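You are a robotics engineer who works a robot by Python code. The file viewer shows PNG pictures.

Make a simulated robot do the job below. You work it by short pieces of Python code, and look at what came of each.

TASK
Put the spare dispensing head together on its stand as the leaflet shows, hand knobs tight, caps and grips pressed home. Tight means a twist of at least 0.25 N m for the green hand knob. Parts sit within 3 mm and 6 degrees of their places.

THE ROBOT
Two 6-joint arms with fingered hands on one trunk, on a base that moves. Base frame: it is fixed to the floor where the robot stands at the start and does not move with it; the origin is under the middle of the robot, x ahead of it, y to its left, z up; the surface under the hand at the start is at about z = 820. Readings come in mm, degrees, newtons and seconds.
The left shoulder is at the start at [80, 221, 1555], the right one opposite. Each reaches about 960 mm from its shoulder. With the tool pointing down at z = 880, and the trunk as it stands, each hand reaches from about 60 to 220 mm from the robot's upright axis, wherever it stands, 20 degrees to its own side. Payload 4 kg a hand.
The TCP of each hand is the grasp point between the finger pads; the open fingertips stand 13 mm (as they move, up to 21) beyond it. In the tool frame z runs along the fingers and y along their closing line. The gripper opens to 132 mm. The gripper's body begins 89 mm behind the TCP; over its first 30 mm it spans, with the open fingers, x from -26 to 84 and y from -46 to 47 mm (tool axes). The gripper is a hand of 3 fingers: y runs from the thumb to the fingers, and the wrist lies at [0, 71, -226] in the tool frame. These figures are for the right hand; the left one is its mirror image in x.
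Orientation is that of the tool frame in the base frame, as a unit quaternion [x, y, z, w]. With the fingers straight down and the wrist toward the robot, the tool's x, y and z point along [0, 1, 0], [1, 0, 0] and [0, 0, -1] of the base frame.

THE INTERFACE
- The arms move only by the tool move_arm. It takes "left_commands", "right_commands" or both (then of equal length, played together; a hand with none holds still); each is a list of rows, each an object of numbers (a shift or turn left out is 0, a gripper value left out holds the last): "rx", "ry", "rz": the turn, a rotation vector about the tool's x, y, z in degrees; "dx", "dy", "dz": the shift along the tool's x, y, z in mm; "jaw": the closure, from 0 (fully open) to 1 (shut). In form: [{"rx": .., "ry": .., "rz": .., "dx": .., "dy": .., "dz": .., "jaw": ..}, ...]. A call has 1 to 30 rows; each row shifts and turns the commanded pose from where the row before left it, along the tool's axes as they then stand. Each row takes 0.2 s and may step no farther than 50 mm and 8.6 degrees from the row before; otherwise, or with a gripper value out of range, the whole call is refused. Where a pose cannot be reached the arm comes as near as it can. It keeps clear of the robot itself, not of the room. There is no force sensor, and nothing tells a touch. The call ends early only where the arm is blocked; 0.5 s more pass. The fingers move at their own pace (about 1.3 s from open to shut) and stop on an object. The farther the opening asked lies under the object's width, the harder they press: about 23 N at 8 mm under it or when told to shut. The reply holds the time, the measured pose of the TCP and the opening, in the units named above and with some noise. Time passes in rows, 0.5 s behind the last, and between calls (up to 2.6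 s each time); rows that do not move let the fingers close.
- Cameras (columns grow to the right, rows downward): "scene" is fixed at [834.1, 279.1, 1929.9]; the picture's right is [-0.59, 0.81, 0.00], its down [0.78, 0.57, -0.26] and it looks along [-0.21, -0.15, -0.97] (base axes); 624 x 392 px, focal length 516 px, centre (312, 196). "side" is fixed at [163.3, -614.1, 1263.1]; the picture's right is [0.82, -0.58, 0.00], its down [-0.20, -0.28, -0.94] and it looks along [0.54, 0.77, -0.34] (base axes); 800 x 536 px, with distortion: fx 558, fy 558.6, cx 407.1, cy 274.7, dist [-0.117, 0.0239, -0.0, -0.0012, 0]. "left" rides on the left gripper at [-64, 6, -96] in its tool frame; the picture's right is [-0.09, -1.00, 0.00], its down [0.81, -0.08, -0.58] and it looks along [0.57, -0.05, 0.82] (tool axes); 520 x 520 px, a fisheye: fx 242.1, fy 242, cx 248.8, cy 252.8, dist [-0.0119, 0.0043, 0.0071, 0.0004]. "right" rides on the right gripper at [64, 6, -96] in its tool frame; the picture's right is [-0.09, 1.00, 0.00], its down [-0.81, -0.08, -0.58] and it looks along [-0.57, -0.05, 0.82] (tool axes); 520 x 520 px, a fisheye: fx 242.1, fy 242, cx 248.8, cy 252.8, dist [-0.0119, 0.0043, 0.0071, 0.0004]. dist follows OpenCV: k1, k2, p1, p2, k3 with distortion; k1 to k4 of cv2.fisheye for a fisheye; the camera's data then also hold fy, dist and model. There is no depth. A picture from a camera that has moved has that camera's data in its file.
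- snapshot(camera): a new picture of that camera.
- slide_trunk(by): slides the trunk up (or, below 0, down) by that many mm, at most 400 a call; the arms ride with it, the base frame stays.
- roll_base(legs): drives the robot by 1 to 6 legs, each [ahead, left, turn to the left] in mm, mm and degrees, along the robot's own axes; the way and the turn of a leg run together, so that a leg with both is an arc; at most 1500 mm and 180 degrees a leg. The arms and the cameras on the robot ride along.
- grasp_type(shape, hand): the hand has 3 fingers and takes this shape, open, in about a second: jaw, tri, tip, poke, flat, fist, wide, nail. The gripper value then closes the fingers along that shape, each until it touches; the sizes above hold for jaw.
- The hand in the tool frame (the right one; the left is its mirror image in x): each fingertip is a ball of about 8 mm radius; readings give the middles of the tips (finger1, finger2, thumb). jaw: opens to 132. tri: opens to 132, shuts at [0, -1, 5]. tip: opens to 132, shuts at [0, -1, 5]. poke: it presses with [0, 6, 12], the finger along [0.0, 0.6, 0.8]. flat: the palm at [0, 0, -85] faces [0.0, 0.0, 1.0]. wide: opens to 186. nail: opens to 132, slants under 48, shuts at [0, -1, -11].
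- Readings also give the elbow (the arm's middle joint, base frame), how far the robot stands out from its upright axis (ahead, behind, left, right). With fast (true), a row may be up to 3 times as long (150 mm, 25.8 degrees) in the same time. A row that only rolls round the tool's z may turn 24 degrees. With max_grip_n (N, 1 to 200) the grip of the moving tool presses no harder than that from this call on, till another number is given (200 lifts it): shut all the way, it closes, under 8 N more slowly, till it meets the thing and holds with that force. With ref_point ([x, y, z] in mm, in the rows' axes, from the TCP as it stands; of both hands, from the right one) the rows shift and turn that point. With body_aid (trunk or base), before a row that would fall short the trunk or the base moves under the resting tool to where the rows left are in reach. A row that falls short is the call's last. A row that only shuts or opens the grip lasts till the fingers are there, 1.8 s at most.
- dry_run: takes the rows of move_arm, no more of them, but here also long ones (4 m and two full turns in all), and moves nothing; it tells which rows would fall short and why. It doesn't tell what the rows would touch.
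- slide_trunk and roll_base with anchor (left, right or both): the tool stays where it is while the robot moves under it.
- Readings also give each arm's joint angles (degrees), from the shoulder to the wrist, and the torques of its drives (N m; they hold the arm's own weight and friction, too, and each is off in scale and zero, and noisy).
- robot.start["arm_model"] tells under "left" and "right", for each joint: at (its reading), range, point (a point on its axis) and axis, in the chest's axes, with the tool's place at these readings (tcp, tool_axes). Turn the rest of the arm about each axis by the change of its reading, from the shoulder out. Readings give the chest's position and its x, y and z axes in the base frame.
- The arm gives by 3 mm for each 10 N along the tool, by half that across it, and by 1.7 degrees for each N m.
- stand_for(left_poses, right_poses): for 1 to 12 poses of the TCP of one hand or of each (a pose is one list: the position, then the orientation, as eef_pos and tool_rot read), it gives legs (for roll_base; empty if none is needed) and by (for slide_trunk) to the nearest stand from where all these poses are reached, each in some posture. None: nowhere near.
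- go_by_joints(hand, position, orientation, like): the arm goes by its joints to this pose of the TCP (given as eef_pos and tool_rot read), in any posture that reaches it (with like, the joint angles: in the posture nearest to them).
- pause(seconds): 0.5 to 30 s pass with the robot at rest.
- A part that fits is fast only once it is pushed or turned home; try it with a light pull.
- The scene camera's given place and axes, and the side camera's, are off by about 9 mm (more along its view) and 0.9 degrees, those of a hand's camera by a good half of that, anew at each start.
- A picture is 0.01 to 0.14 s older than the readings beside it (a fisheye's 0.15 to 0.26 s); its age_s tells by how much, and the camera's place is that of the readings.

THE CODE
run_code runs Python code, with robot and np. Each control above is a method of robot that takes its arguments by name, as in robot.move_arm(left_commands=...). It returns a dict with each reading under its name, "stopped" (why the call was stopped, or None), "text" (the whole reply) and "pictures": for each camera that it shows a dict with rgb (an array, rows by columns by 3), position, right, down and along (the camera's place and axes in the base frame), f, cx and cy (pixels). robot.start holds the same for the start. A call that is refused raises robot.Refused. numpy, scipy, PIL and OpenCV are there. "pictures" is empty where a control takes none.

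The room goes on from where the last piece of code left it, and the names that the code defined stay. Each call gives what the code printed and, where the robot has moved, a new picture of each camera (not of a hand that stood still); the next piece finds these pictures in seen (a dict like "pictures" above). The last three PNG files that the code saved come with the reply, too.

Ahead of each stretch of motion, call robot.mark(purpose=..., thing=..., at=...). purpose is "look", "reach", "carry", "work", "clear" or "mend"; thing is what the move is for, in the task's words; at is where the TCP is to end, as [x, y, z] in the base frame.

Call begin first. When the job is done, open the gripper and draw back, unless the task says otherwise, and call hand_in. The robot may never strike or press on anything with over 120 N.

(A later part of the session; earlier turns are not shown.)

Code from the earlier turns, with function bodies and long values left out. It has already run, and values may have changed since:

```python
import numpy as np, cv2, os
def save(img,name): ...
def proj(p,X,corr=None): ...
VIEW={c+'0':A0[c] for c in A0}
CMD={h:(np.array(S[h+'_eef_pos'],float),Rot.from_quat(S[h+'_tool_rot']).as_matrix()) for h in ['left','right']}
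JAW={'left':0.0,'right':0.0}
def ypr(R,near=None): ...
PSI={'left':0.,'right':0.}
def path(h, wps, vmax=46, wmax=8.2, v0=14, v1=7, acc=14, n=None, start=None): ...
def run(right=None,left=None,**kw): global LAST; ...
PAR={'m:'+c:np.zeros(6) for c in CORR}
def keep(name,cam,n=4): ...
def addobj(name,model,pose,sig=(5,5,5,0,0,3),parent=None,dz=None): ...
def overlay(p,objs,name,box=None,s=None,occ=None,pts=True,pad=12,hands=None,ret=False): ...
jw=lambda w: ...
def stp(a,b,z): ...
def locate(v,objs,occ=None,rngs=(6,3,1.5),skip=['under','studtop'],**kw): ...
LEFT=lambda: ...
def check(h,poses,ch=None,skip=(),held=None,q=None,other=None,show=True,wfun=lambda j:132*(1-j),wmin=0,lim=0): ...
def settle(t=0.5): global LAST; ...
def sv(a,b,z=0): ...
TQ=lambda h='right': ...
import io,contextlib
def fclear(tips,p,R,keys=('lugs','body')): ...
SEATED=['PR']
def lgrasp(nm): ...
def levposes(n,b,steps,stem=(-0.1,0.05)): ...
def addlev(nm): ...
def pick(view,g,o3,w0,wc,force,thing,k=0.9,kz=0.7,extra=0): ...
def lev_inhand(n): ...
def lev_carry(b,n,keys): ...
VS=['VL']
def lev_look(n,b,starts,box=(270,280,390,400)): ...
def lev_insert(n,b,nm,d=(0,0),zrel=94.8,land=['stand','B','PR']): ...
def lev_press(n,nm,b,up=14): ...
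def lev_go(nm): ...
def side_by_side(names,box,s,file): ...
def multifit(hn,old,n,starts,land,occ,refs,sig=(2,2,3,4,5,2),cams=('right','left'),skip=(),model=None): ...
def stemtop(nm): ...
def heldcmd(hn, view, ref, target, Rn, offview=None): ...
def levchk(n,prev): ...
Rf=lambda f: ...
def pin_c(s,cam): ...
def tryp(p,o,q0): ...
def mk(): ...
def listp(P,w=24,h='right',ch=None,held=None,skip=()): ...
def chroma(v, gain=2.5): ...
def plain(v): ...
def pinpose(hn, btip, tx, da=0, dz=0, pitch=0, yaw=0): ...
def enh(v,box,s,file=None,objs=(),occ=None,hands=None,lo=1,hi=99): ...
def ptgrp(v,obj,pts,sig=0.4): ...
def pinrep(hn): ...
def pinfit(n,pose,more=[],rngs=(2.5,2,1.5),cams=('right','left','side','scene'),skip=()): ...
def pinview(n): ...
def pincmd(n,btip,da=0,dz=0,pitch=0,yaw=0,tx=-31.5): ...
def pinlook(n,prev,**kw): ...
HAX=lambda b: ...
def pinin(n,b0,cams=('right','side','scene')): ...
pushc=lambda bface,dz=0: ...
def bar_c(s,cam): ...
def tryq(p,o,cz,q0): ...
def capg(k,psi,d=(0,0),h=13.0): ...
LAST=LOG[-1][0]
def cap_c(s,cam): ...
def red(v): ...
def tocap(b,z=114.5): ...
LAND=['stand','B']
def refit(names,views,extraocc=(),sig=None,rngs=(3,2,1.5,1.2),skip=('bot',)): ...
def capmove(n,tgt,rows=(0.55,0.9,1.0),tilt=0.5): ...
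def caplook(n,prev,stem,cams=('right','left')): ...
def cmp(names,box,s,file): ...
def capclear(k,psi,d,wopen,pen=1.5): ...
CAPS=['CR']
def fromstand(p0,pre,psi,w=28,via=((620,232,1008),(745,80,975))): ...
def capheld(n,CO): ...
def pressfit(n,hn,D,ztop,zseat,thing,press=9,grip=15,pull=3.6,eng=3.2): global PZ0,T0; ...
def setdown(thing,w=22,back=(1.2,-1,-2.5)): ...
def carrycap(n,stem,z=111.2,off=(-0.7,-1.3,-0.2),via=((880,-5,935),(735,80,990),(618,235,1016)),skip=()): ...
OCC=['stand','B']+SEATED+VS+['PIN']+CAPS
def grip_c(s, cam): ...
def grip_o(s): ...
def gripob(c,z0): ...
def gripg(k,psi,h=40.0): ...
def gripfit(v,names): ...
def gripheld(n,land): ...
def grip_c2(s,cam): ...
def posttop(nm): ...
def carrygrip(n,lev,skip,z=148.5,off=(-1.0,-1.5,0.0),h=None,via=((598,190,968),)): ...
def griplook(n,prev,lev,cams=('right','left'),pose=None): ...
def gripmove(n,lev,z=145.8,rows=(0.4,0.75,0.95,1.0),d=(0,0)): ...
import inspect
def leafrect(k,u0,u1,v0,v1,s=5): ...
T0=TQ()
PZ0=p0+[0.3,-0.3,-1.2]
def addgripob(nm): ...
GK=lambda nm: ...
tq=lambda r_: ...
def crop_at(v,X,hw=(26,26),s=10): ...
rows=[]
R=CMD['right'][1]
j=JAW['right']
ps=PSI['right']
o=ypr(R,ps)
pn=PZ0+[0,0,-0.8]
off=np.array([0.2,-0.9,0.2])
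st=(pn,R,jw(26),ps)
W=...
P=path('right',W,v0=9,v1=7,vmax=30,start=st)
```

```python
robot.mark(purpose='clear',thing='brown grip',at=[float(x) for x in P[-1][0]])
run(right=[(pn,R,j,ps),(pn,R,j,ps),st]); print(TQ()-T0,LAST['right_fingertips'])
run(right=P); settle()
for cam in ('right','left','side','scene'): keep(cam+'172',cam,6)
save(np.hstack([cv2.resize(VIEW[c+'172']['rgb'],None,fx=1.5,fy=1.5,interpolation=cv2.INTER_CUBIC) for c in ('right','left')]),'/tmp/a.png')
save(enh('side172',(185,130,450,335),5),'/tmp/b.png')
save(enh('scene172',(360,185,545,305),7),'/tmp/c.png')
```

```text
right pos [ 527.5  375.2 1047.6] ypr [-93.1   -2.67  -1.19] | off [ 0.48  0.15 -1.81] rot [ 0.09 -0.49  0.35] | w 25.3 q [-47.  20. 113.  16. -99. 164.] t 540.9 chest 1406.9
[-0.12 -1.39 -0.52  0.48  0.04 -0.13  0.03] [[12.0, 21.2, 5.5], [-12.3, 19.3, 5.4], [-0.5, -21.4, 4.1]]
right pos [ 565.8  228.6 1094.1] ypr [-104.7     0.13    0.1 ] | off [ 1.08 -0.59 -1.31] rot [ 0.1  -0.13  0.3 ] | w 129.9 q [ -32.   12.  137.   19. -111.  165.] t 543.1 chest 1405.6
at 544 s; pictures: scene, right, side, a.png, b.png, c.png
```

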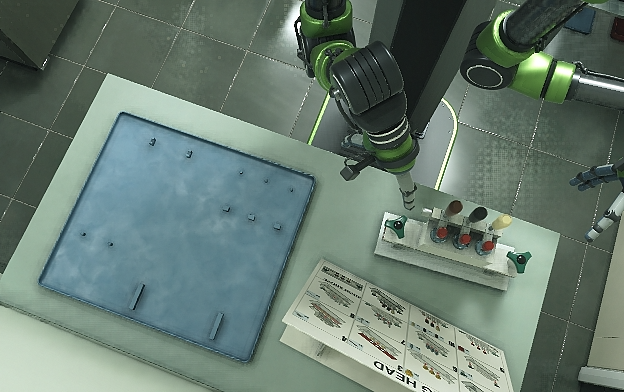

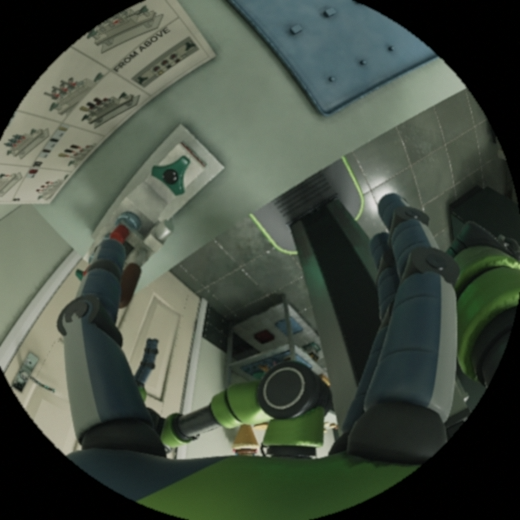

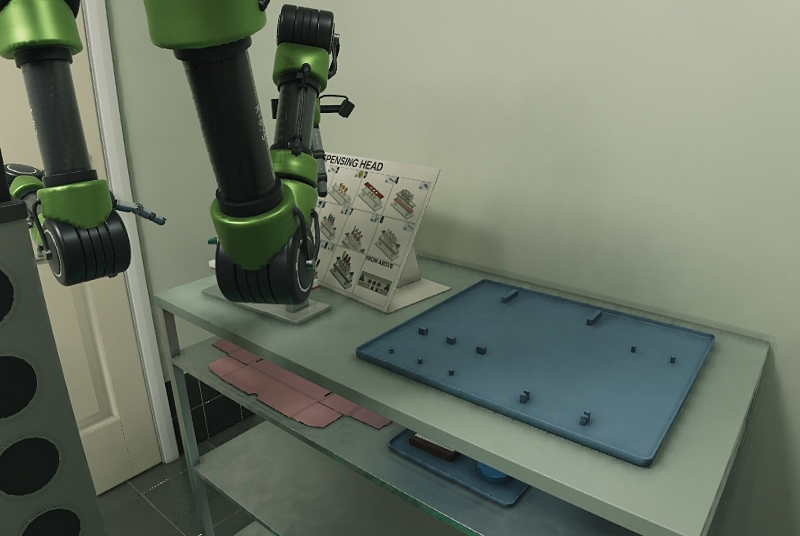

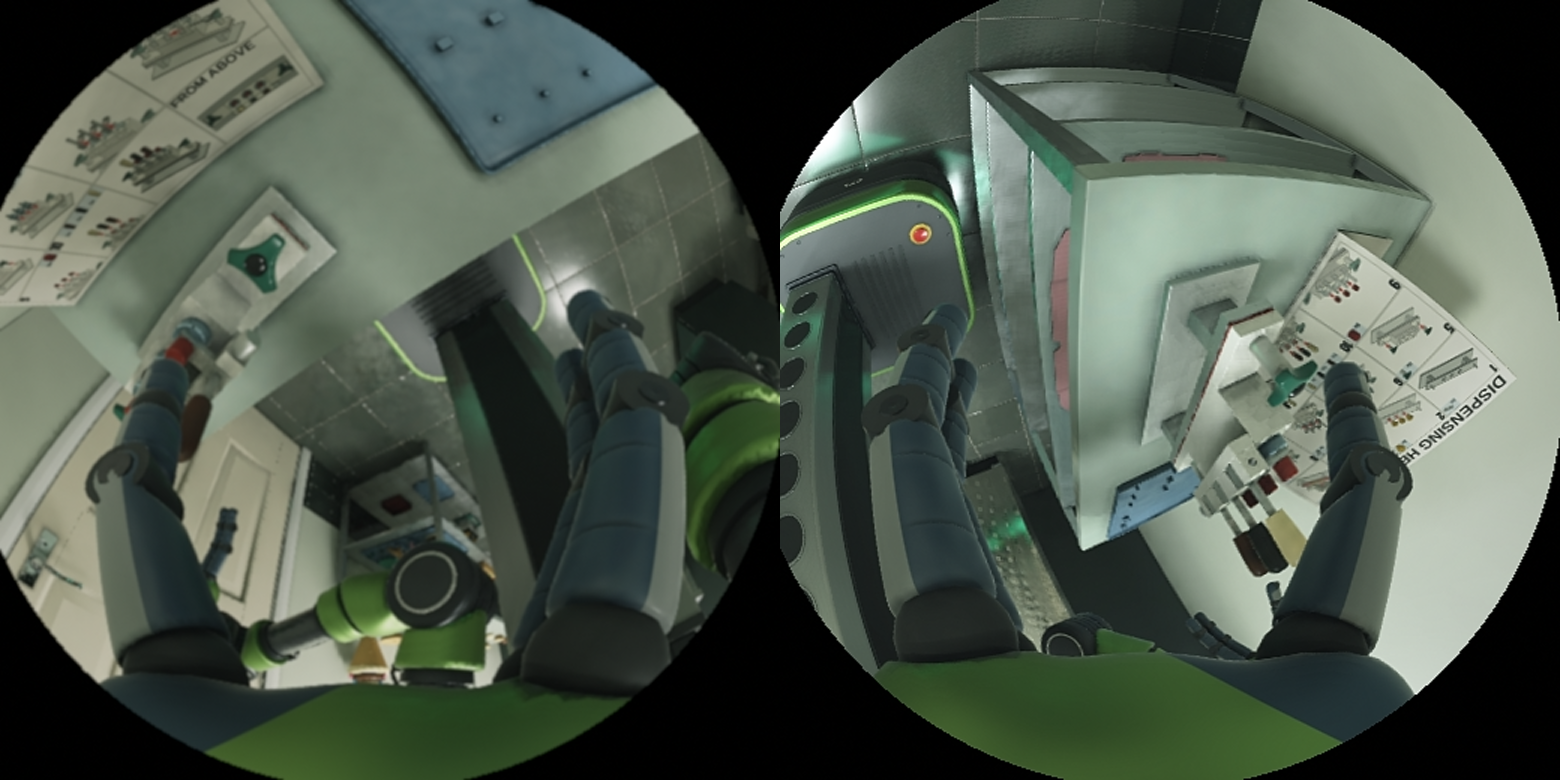

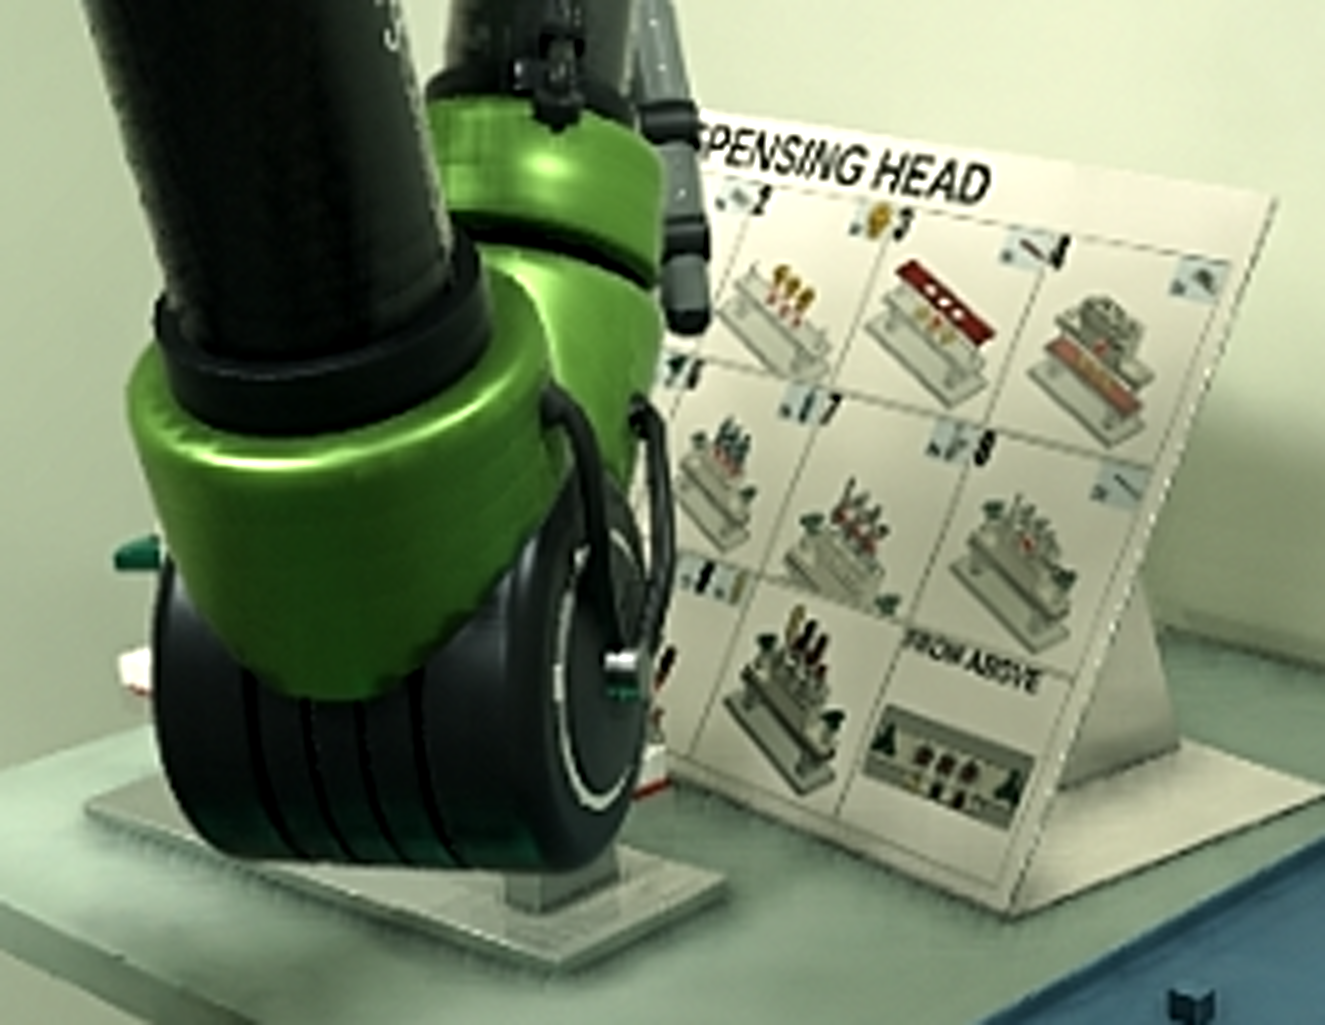

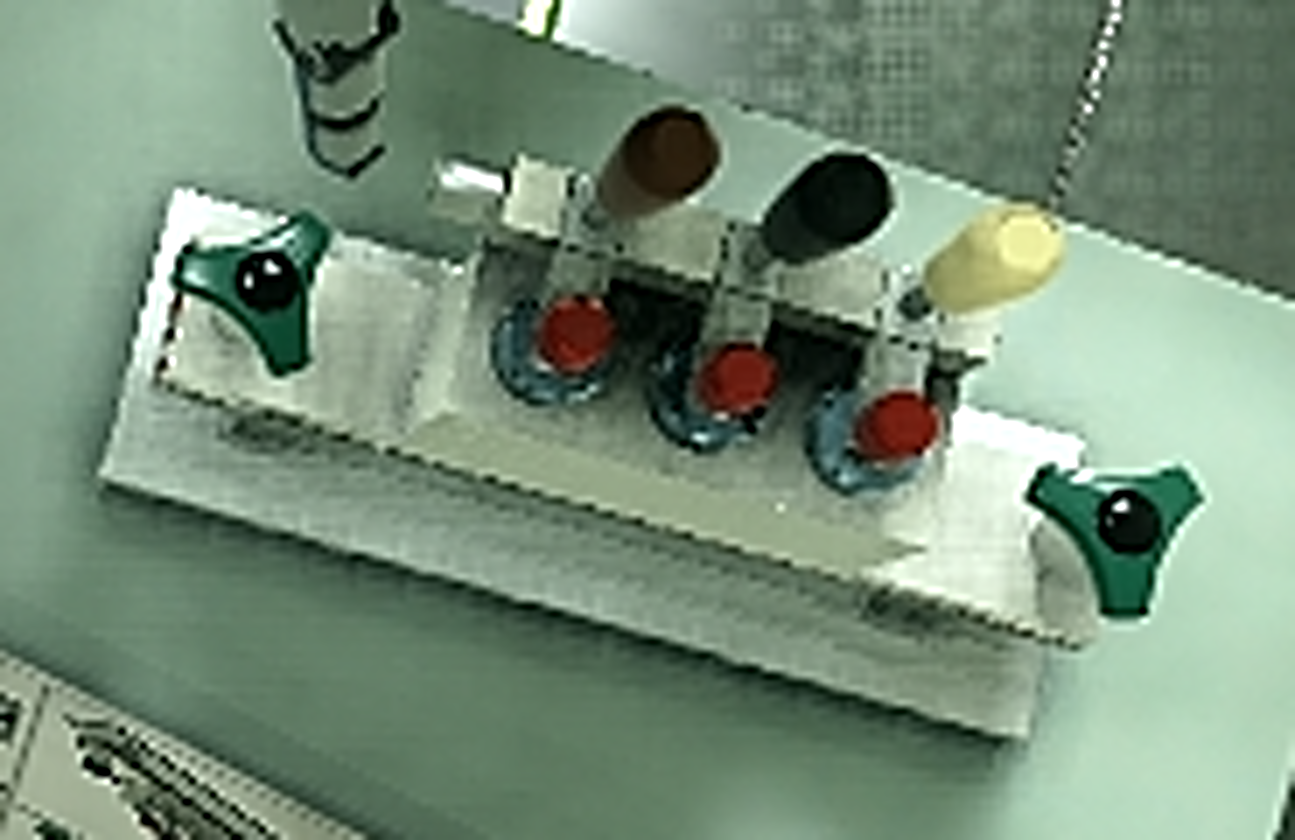

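```python
for c in ('right','left'):
    with contextlib.redirect_stdout(io.StringIO()): locate(c+'172',LAND,occ=OCC,rngs=(6,4,2),**({'hands':[VIEW['left172'],VIEW['right172']]} if c=='left' else {}))
print('pin before',PAR['o:PIN'].round(2)); OCC.remove('PIN'); pinin('172',-68.2,cams=('right','scene')); OCC.append('PIN')
sp=refit(['GL','GM','GR']+VS+SEATED+CAPS,['left172','right172','scene172'],skip=('bot','flat'))
im1=overlay(VIEW['left172'],['GL','GM','GR','PIN','PL']+CAPS+VS,None,box=(270,275,375,395),s=7,occ=OCC,hands=[VIEW['left172'],VIEW['right172']],ret=True,pts=False)
im2=enh('right172',(110,190,215,310),7)
save(np.hstack([im1,im2]),'/tmp/a.png')
save(np.vstack([cv2.resize(VIEW[k]['rgb'],None,fx=1.6,fy=1.6,interpolation=cv2.INTER_CUBIC) for k in ('scene0','scene172')]),'/tmp/b.png')
a=leafrect('right64',205,412,195,305,6).astype(np.float32)/255; save((a**0.5*255).astype(np.uint8),'/tmp/c.png')
```

```text
pin before [-36.4  -68.2   84.2    0.    -0.01  89.99]
o:PIN [-35.54 -68.56  84.42  -0.    -0.01  90.01] [0.2  0.28 0.28 0.   0.1  0.1 ]
{('right172', 'PIN'): (31, 0.96), ('scene172', 'PIN'): (41, 0.82)}
-cmd [ 0.84 -0.68 -0.1 ] finger1 [ -43.44 -259.54  130.25]
o:GL [-35.22  44.8  128.16   0.19   0.33  -0.  ] [0.46 0.65 0.86 1.   0.78 0.  ]
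o:GM [-35.99   0.7  129.57  -0.1    0.83   0.  ] [0.49 0.63 0.75 0.98 0.83 0.  ]
o:GR [-35.1  -42.99 129.02   0.41   0.29  -0.  ] [0.34 0.6  0.53 0.96 0.6  0.  ]
o:VL [-35.72  44.91  74.09   0.13   0.96  -0.26] [0.24 0.32 0.2  0.59 0.35 0.59]
o:VM [-36.14   0.48  73.08   0.58   1.09  -0.46] [0.25 0.35 0.28 0.69 0.46 0.63]
o:VR [-35.56 -43.49  73.39   0.51   0.93   1.61] [0.27 0.33 0.28 0.66 0.47 0.61]
o:PR [  0.15 -44.12  12.53   0.41   0.1    0.  ] [0.34 0.35 0.45 0.31 0.3  0.  ]
o:PM [-0.23  0.17 13.06 -0.19 -0.77  0.  ] [0.35 0.35 0.57 0.33 0.31 0.  ]
o:PL [ 0.3  44.06 12.06 -0.08  0.36  0.  ] [0.34 0.35 0.25 0.3  0.3  0.  ]
o:CR [  0.31 -43.05  93.55  -0.09  -0.36   0.  ] [0.34 0.52 0.52 1.44 1.35 0.  ]
o:CM [-0.1   0.18 93.7   0.15  0.04 -0.  ] [0.45 0.54 0.46 1.42 1.4  0.  ]
o:CL [ 0.93 44.31 93.61 -0.08  0.23 -0.  ] [0.41 0.5  0.39 1.4  1.36 0.  ]
{('left172', 'GL'): (21, 0.32), ('left172', 'GM'): (22, 0.68), ('left172', 'GR'): (21, 0.45), ('left172', 'VL'): (69, 0.36), ('left172', 'VM'): (49, 0.54), ('left172', 'VR'): (44, 0.43), ('left172', 'PL'): (16, 0.31), ('left172', 'CR'): (20, 0.34), ('left172', 'CM'): (23, 0.16), ('left172', 'CL'): (31, 0.2), ('right172', 'GR'): (23, 0.38), ('right172', 'VM'): (5, 0.23), ('right172', 'VR'): (32, 0.59), ('right172', 'PR'): (21, 0.5), ('right172', 'PM'): (6, 0.53), ('right172', 'PL'): (4, 0.37), ('right172', 'CR'): (17, 0.53), ('scene172', 'GL'): (45, 0.41), ('scene172', 'GM'): (45, 0.16), ('scene172', 'GR'): (45, 0.26), ('scene172', 'VL'): (51, 0.59), ('scene172', 'VM'): (42, 0.42), ('scene172', 'VR'): (40, 0.54), ('scene172', 'PR'): (29, 0.53), ('scene172', 'PM'): (27, 0.57), ('scene172', 'PL'): (31, 0.45), ('scene172', 'CR'): (31, 0.49), ('scene172', 'CM'): (29, 0.35), ('scene172', 'CL'): (31, 0.24)}
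at 544 s; pictures: a.png, b.png, c.png
```

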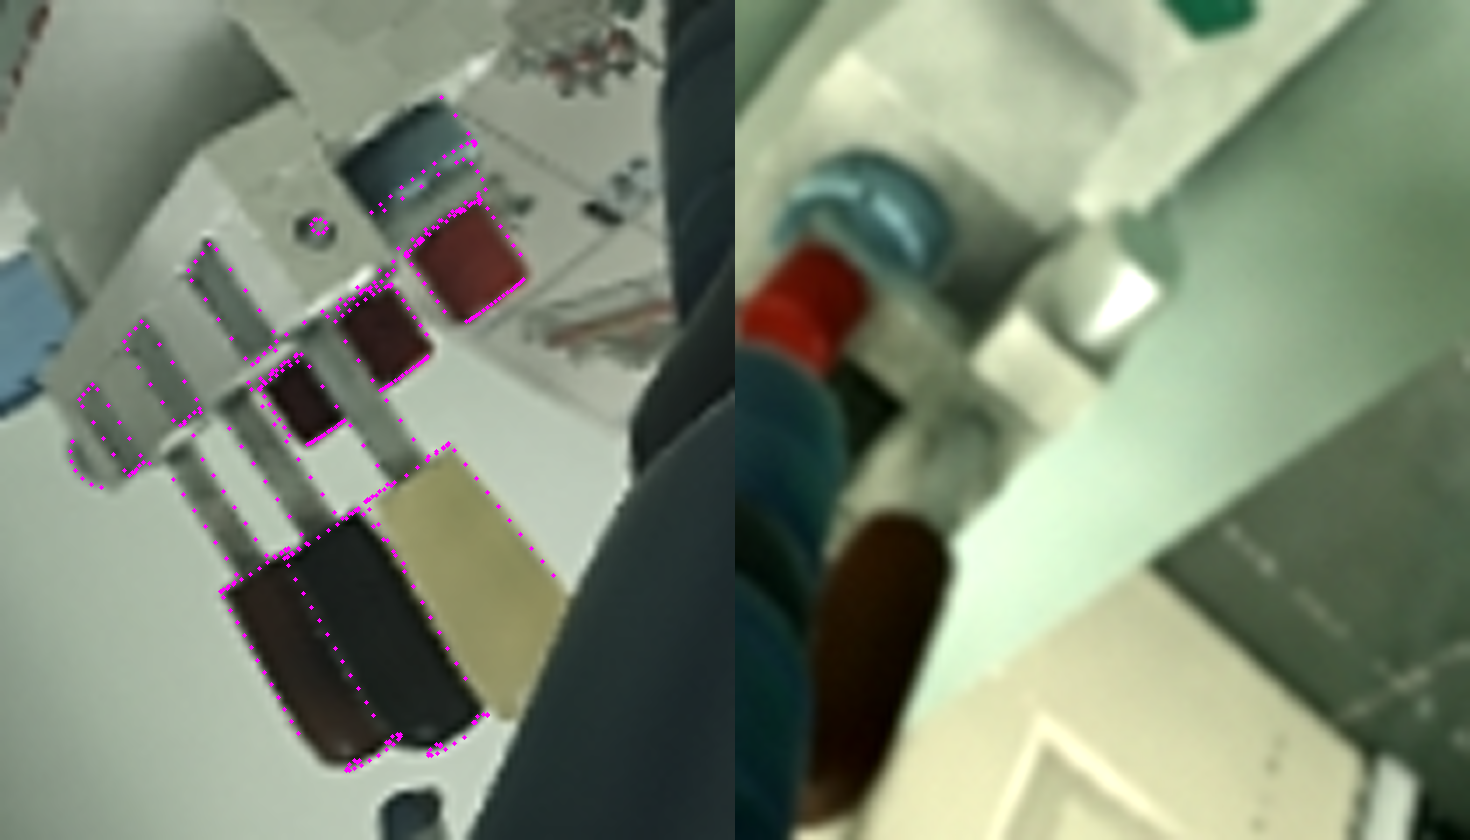

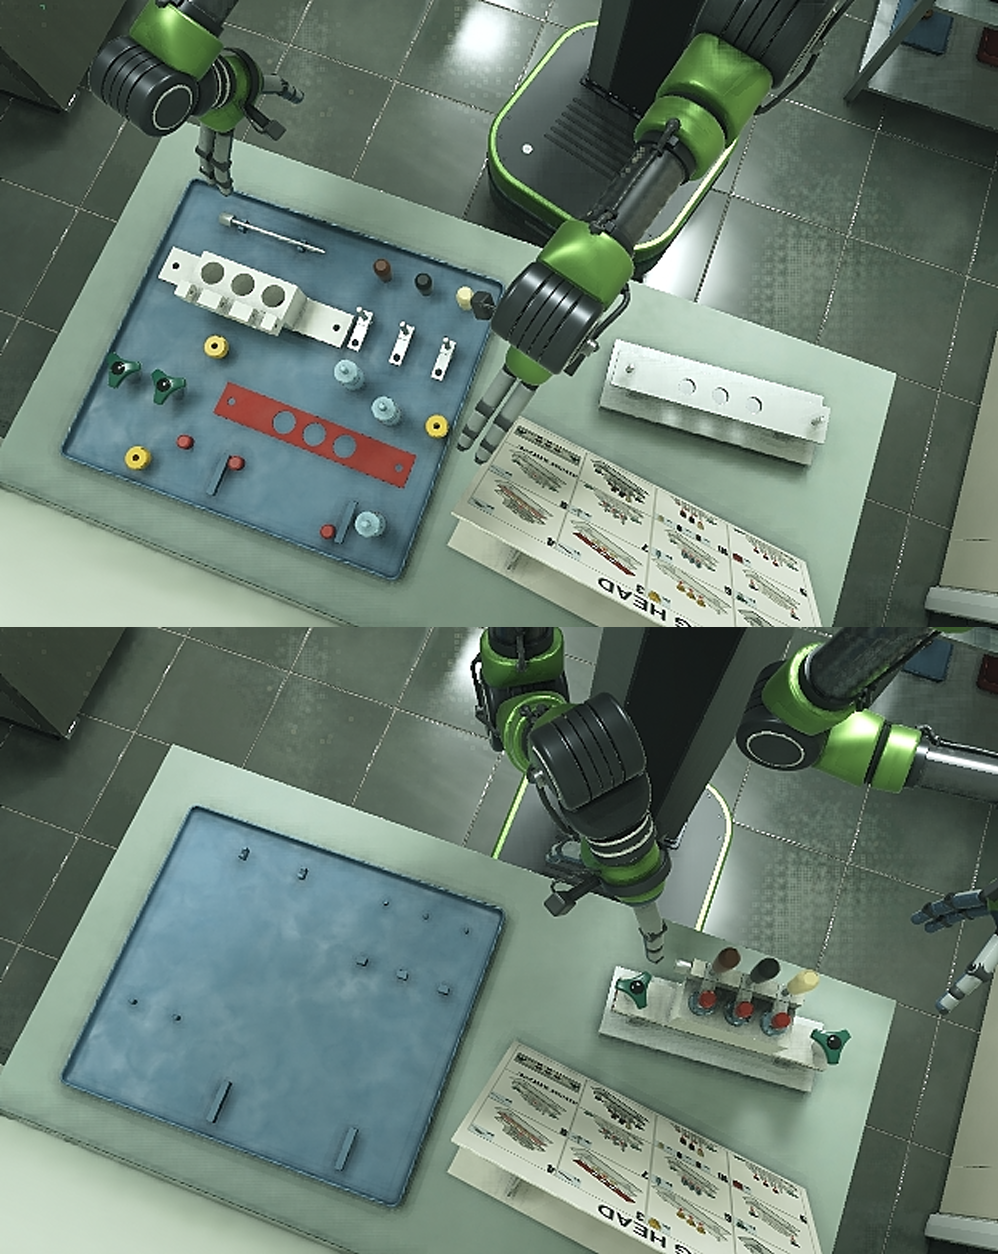

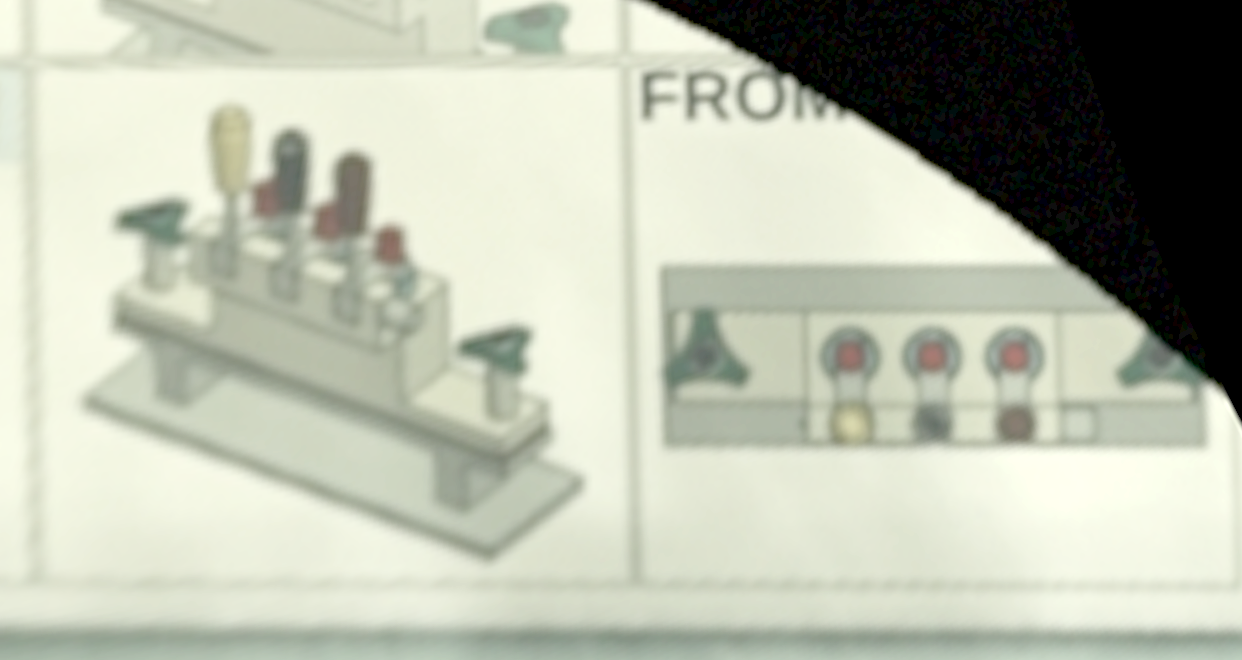

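Request:
hand_in()

```text
Handed in.
```

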